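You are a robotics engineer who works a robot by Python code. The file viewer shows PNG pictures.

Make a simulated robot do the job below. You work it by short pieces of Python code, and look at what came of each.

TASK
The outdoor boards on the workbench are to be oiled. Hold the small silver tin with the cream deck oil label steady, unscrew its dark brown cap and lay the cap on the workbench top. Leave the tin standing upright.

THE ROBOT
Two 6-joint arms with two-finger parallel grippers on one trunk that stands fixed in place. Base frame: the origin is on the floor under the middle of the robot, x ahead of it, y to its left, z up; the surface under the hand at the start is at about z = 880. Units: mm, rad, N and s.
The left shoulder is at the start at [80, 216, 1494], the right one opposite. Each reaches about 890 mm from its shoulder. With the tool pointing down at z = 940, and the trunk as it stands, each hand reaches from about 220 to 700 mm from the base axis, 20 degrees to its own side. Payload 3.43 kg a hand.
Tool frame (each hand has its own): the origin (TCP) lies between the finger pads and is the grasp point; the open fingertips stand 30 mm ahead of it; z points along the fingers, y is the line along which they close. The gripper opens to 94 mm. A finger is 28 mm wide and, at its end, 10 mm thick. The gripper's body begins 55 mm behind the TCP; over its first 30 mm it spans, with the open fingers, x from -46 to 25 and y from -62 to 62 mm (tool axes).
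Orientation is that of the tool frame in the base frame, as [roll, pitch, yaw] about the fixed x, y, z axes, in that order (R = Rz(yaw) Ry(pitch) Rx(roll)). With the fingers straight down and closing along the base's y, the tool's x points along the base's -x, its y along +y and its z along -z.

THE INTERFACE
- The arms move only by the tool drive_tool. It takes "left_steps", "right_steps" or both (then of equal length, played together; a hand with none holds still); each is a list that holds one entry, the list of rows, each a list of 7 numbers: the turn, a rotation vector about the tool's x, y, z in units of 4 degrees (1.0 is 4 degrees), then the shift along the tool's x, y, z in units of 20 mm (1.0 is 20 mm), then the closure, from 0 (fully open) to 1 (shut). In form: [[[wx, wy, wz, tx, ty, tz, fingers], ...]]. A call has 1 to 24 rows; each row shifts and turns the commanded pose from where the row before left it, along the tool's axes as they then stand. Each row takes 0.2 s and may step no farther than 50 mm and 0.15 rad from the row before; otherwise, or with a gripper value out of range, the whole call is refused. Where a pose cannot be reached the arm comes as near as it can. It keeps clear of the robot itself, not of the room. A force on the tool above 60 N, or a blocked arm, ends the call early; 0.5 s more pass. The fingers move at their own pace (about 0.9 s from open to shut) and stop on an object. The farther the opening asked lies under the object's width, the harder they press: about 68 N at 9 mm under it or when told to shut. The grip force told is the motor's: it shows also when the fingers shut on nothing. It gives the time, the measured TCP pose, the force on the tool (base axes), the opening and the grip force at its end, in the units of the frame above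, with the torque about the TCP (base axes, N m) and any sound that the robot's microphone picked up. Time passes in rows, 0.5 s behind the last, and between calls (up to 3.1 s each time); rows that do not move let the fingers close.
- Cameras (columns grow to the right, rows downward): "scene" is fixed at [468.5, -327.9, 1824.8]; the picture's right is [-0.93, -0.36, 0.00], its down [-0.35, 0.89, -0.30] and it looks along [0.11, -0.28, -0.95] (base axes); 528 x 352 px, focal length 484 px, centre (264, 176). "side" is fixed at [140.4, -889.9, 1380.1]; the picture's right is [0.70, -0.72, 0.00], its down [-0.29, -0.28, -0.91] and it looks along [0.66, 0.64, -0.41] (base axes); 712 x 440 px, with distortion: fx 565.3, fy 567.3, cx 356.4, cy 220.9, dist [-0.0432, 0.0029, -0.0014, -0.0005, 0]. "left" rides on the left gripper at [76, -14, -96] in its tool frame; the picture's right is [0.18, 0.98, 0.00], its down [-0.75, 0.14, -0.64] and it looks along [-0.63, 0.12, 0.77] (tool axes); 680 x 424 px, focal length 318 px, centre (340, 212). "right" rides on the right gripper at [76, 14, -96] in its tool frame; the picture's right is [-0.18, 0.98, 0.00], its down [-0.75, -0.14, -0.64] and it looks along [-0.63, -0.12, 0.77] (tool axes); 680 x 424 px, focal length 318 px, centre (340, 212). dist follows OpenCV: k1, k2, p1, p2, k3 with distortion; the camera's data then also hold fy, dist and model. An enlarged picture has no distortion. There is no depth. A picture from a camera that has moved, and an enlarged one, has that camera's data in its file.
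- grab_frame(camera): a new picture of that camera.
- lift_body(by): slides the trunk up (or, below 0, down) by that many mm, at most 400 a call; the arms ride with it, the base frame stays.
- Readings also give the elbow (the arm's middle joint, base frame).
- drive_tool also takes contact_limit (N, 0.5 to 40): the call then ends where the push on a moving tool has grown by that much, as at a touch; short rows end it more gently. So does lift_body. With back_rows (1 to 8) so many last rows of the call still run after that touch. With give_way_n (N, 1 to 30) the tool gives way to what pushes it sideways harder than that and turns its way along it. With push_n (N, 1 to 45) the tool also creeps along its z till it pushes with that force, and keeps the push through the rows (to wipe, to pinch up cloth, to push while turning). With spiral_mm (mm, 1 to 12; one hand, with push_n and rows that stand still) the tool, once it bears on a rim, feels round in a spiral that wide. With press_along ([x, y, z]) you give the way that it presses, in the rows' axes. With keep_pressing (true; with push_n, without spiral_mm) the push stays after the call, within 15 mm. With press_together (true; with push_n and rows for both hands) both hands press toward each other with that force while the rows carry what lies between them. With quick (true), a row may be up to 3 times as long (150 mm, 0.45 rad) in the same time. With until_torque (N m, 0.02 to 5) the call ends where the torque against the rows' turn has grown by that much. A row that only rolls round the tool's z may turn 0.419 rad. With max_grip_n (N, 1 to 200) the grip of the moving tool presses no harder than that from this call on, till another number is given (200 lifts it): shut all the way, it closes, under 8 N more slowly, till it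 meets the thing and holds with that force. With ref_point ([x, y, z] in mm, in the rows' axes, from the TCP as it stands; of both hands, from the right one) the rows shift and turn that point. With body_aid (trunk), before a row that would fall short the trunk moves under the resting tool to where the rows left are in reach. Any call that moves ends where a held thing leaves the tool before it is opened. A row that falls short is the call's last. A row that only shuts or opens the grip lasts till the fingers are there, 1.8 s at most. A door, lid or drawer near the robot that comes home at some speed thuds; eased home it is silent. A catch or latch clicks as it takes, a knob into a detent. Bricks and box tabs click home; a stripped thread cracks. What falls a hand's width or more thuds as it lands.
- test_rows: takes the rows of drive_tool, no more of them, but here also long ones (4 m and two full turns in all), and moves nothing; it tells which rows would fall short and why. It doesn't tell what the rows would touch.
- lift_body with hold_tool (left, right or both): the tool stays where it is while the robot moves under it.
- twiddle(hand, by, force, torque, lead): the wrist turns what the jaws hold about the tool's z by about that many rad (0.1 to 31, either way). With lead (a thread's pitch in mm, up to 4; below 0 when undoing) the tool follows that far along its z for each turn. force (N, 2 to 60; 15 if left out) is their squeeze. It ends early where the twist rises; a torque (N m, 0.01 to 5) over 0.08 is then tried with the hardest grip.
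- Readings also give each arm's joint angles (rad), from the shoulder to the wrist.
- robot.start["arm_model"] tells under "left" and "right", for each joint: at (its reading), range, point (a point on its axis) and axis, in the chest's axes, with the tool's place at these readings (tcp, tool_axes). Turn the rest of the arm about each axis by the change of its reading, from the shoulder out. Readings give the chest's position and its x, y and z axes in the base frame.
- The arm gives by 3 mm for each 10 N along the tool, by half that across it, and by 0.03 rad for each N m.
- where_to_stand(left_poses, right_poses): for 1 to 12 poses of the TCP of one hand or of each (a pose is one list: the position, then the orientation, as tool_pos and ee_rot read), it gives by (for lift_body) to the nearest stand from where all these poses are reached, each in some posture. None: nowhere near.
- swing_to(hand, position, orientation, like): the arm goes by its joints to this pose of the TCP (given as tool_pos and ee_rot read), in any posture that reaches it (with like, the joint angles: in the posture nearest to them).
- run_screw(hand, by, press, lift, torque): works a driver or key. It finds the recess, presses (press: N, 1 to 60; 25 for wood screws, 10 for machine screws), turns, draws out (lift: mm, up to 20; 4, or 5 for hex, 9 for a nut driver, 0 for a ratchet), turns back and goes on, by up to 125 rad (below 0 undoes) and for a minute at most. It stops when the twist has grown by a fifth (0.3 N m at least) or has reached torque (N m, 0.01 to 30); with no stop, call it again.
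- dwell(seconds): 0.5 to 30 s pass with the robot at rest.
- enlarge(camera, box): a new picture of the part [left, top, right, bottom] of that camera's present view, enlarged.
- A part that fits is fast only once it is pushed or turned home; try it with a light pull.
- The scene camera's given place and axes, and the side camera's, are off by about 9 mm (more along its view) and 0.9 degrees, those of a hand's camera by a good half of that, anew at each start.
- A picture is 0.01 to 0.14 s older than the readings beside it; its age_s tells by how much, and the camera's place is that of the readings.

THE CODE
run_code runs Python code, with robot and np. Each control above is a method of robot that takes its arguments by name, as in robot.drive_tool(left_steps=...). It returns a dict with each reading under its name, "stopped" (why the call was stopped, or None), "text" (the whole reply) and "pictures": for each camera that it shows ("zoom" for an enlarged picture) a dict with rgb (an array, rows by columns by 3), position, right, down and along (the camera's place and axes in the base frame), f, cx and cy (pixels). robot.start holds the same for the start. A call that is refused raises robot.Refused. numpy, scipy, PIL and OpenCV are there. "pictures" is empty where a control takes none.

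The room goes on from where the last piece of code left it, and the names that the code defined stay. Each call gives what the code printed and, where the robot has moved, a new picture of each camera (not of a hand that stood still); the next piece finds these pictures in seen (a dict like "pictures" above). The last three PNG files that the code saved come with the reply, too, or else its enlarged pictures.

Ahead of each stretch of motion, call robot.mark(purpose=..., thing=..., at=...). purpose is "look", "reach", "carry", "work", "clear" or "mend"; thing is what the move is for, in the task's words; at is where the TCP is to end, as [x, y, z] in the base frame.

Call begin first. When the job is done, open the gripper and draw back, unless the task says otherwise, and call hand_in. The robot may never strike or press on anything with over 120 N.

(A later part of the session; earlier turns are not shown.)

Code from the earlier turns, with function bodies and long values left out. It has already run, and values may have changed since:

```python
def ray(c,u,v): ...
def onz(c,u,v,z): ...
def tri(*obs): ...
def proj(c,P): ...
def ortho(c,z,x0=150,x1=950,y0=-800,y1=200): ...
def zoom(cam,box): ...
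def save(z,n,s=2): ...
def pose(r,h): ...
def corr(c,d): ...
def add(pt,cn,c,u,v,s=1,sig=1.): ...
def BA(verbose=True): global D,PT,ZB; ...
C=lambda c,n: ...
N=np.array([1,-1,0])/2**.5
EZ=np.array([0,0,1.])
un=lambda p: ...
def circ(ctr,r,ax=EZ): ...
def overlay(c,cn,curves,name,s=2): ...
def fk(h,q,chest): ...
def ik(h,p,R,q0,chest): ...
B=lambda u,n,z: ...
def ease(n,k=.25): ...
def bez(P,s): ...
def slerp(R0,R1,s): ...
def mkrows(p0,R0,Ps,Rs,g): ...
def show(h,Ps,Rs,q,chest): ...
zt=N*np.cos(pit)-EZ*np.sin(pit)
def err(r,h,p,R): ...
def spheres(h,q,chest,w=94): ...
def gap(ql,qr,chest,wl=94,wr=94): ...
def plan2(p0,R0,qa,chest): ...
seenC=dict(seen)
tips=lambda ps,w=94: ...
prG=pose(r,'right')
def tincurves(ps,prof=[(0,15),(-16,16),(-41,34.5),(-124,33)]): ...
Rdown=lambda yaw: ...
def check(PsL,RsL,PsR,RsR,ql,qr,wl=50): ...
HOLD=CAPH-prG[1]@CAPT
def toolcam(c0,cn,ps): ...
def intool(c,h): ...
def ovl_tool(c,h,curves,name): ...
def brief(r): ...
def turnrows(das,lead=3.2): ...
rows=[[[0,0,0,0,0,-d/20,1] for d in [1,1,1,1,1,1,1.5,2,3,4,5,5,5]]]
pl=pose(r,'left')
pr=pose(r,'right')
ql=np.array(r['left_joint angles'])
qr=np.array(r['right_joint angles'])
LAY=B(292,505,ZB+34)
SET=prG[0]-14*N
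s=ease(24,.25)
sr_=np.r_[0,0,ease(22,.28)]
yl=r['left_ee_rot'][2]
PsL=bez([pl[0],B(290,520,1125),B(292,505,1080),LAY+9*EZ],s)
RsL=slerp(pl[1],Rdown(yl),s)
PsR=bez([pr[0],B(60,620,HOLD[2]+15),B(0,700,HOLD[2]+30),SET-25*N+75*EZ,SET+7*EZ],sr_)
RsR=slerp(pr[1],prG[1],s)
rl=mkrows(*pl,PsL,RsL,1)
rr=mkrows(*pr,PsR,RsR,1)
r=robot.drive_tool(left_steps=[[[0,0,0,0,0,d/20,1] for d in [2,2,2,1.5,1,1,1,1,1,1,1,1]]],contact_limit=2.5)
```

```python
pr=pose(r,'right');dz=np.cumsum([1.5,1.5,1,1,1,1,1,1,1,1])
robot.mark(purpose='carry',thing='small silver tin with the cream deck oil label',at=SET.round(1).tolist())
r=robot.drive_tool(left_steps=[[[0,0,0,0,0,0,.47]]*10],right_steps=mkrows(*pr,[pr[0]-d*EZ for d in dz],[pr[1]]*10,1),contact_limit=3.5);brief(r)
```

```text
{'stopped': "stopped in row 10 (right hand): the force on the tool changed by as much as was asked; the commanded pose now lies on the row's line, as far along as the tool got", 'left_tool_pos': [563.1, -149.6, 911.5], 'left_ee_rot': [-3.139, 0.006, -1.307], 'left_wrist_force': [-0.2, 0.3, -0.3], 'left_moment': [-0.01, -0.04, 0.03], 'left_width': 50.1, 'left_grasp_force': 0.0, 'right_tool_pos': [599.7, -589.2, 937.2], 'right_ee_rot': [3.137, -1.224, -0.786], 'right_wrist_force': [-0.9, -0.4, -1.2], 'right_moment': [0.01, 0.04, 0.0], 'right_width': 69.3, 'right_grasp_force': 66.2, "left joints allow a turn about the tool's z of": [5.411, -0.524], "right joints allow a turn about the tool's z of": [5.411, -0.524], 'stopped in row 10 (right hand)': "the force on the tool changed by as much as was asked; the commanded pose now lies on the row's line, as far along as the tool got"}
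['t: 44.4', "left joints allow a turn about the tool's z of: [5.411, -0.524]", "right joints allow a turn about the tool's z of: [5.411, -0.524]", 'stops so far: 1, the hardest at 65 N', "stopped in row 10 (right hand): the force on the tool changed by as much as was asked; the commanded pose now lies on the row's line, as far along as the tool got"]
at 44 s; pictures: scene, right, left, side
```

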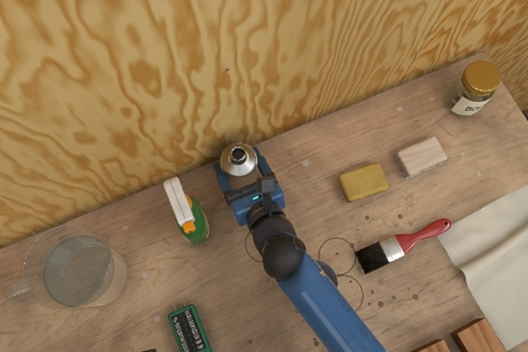

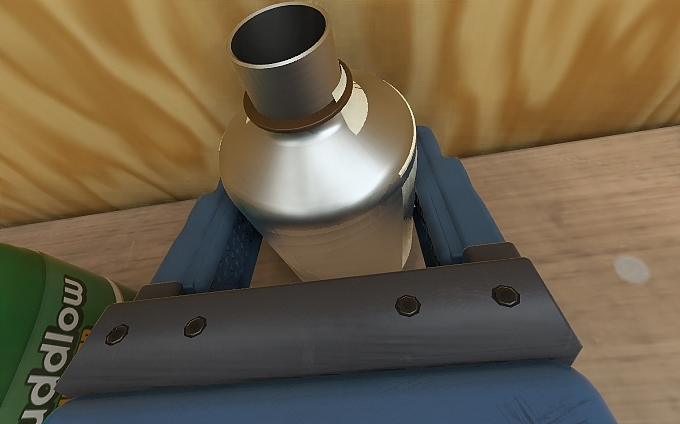

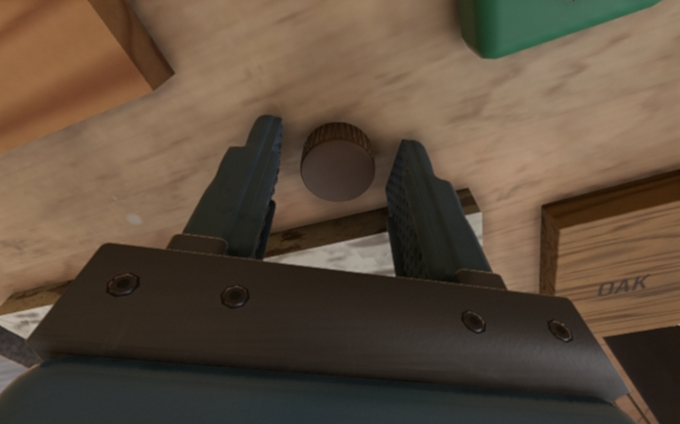

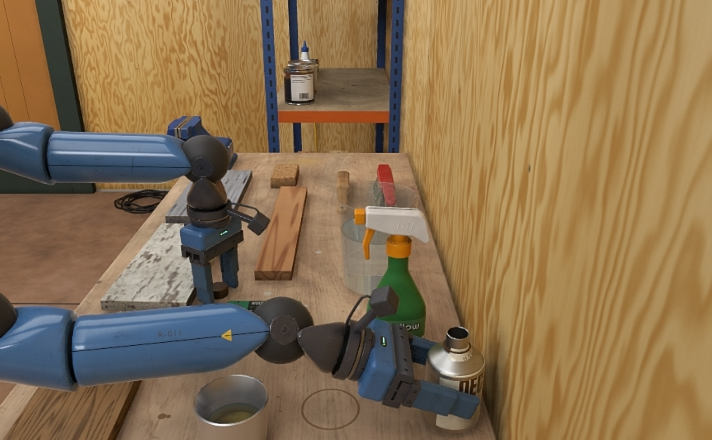

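```python
pl=pose(r,'left');pr=pose(r,'right');ql=np.array(r['left_joint angles']);qr=np.array(r['right_joint angles'])
END=pr[0]-125*N+90*EZ
PsR=bez([pr[0],pr[0]-60*zt+8*EZ,END],np.r_[np.zeros(5),ease(12,.3)]);RsR=[pr[1]]*17
PsL=bez([pl[0],pl[0]+140*EZ],ease(17,.3));RsL=[pl[1]]*17
check(PsL[::2],RsL[::2],PsR[::2],RsR[::2],ql,qr,94)
rl=mkrows(*pl,PsL,RsL,[.47]*8+[0]*9);rr=mkrows(*pr,PsR,RsR,0)
t=robot.test_rows(left_steps=rl,right_steps=rr)['text'];print(t);assert t.startswith('every')
robot.mark(purpose='clear',thing='small silver tin with the cream deck oil label',at=END.round(1).tolist())
r=robot.drive_tool(left_steps=rl,right_steps=rr);brief(r)
F1=zoom('side',[150,230,310,340]);F2=zoom('side',[350,310,540,440]);F3=zoom('scene',[190,120,280,200])
save(F1,'a',1);save(F2,'b',1);save(F3,'c',1)
```

```text
0 [292. 504. 913.] [-1.51  2.48] True [  7. 841. 937.] True (198, 'cam', 'fore') spray 46 cup 25
1 [292. 504. 922.] [-1.54  2.48] True [  7. 841. 937.] True (198, 'cam', 'fore') spray 46 cup 25
2 [292. 504. 940.] [-1.61  2.48] True [  7. 841. 937.] True (200, 'cam', 'fore') spray 46 cup 25
3 [292. 504. 964.] [-1.69  2.48] True [  7. 832. 942.] True (202, 'cam', 'fore') spray 46 cup 29
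4 [292. 504. 987.] [-1.76  2.48] True [  7. 805. 957.] True (200, 'cam', 'fore') spray 51 cup 40
5 [ 292.  504. 1011.] [-1.82  2.48] True [  7. 775. 978.] True (198, 'finger', 'fore') spray 52 cup 53
6 [ 292.  504. 1033.] [-1.88  2.48] True [   7.  747. 1001.] True (190, 'finger', 'fore') spray 53 cup 68
7 [ 292.  504. 1047.] [-1.92  2.48] True [   7.  723. 1020.] True (184, 'finger', 'fore') spray 57 cup 73
8 [ 292.  504. 1052.] [-1.93  2.48] True [   7.  716. 1027.] True (182, 'finger', 'fore') spray 59 cup 69
every row is in reach
{'stopped': None, 'left_tool_pos': [564.3, -150.8, 1052.1], 'left_ee_rot': [-3.138, 0.002, -1.306], 'left_wrist_force': [-0.8, -0.2, -0.3], 'left_moment': [0.01, 0.01, 0.0], 'left_width': 93.7, 'left_grasp_force': 0.0, 'right_tool_pos': [510.1, -500.4, 1026.6], 'right_ee_rot': [3.137, -1.224, -0.786], 'right_wrist_force': [0.0, 1.4, 0.8], 'right_moment': [-0.01, 0.0, -0.03], 'right_width': 94.1, 'right_grasp_force': 0.1, "left joints allow a turn about the tool's z of": [5.411, -0.524], "right joints allow a turn about the tool's z of": [5.585, -0.349]}
['t: 48.2', "left joints allow a turn about the tool's z of: [5.411, -0.524]", "right joints allow a turn about the tool's z of: [5.585, -0.349]", 'stops so far: 1, the hardest at 65 N']
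at 48 s; pictures: scene, right, left, side, a.png, b.png, c.png
```

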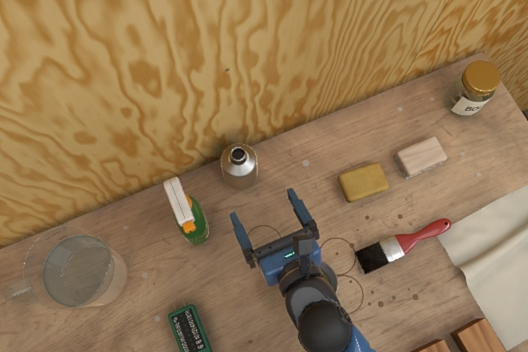

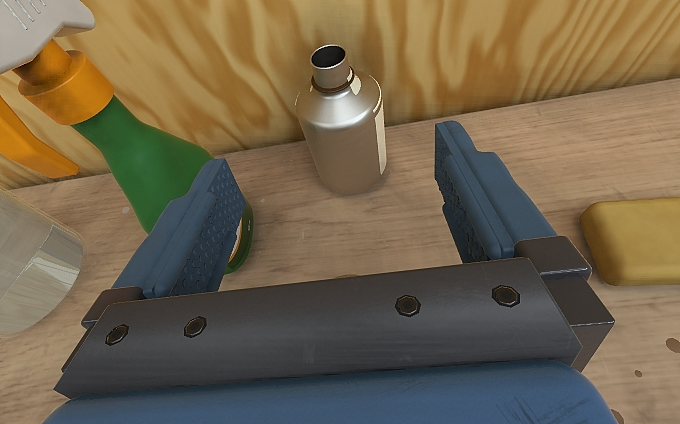

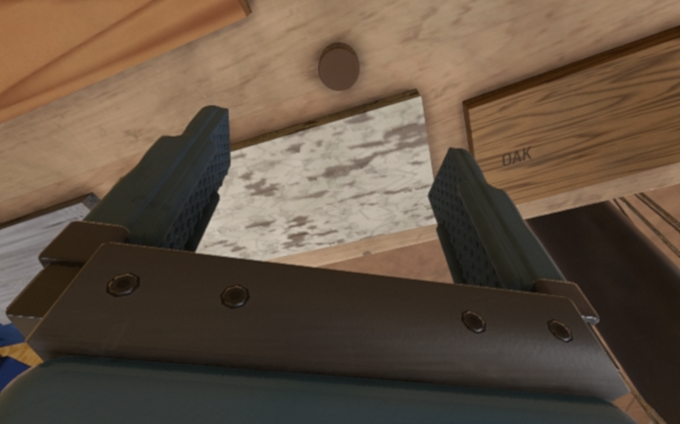

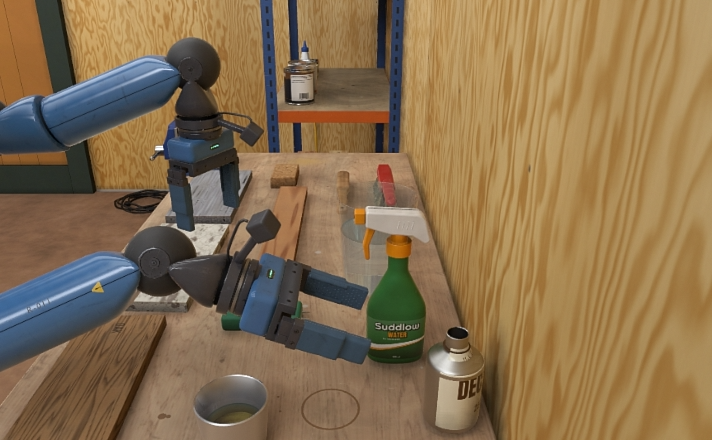

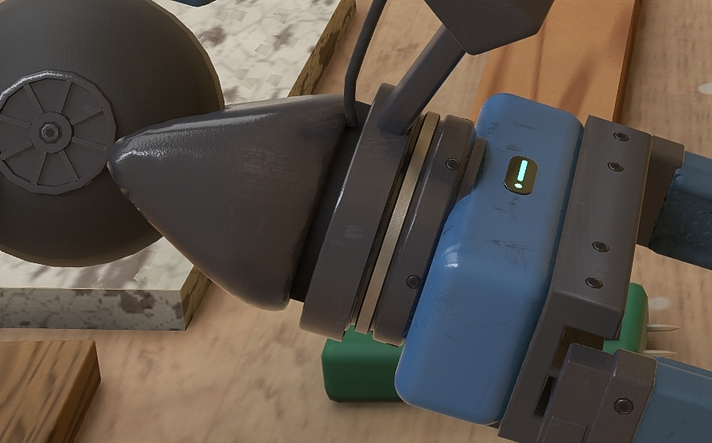

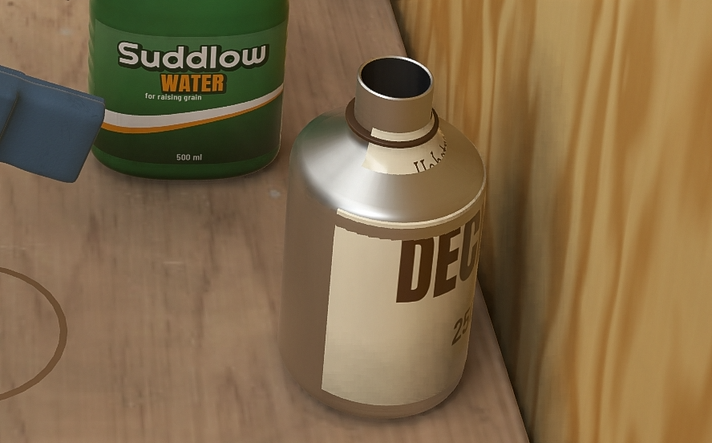

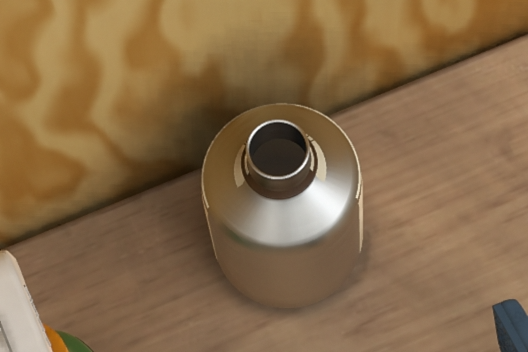

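Request:
hand_in()

```text
Handed in.
```

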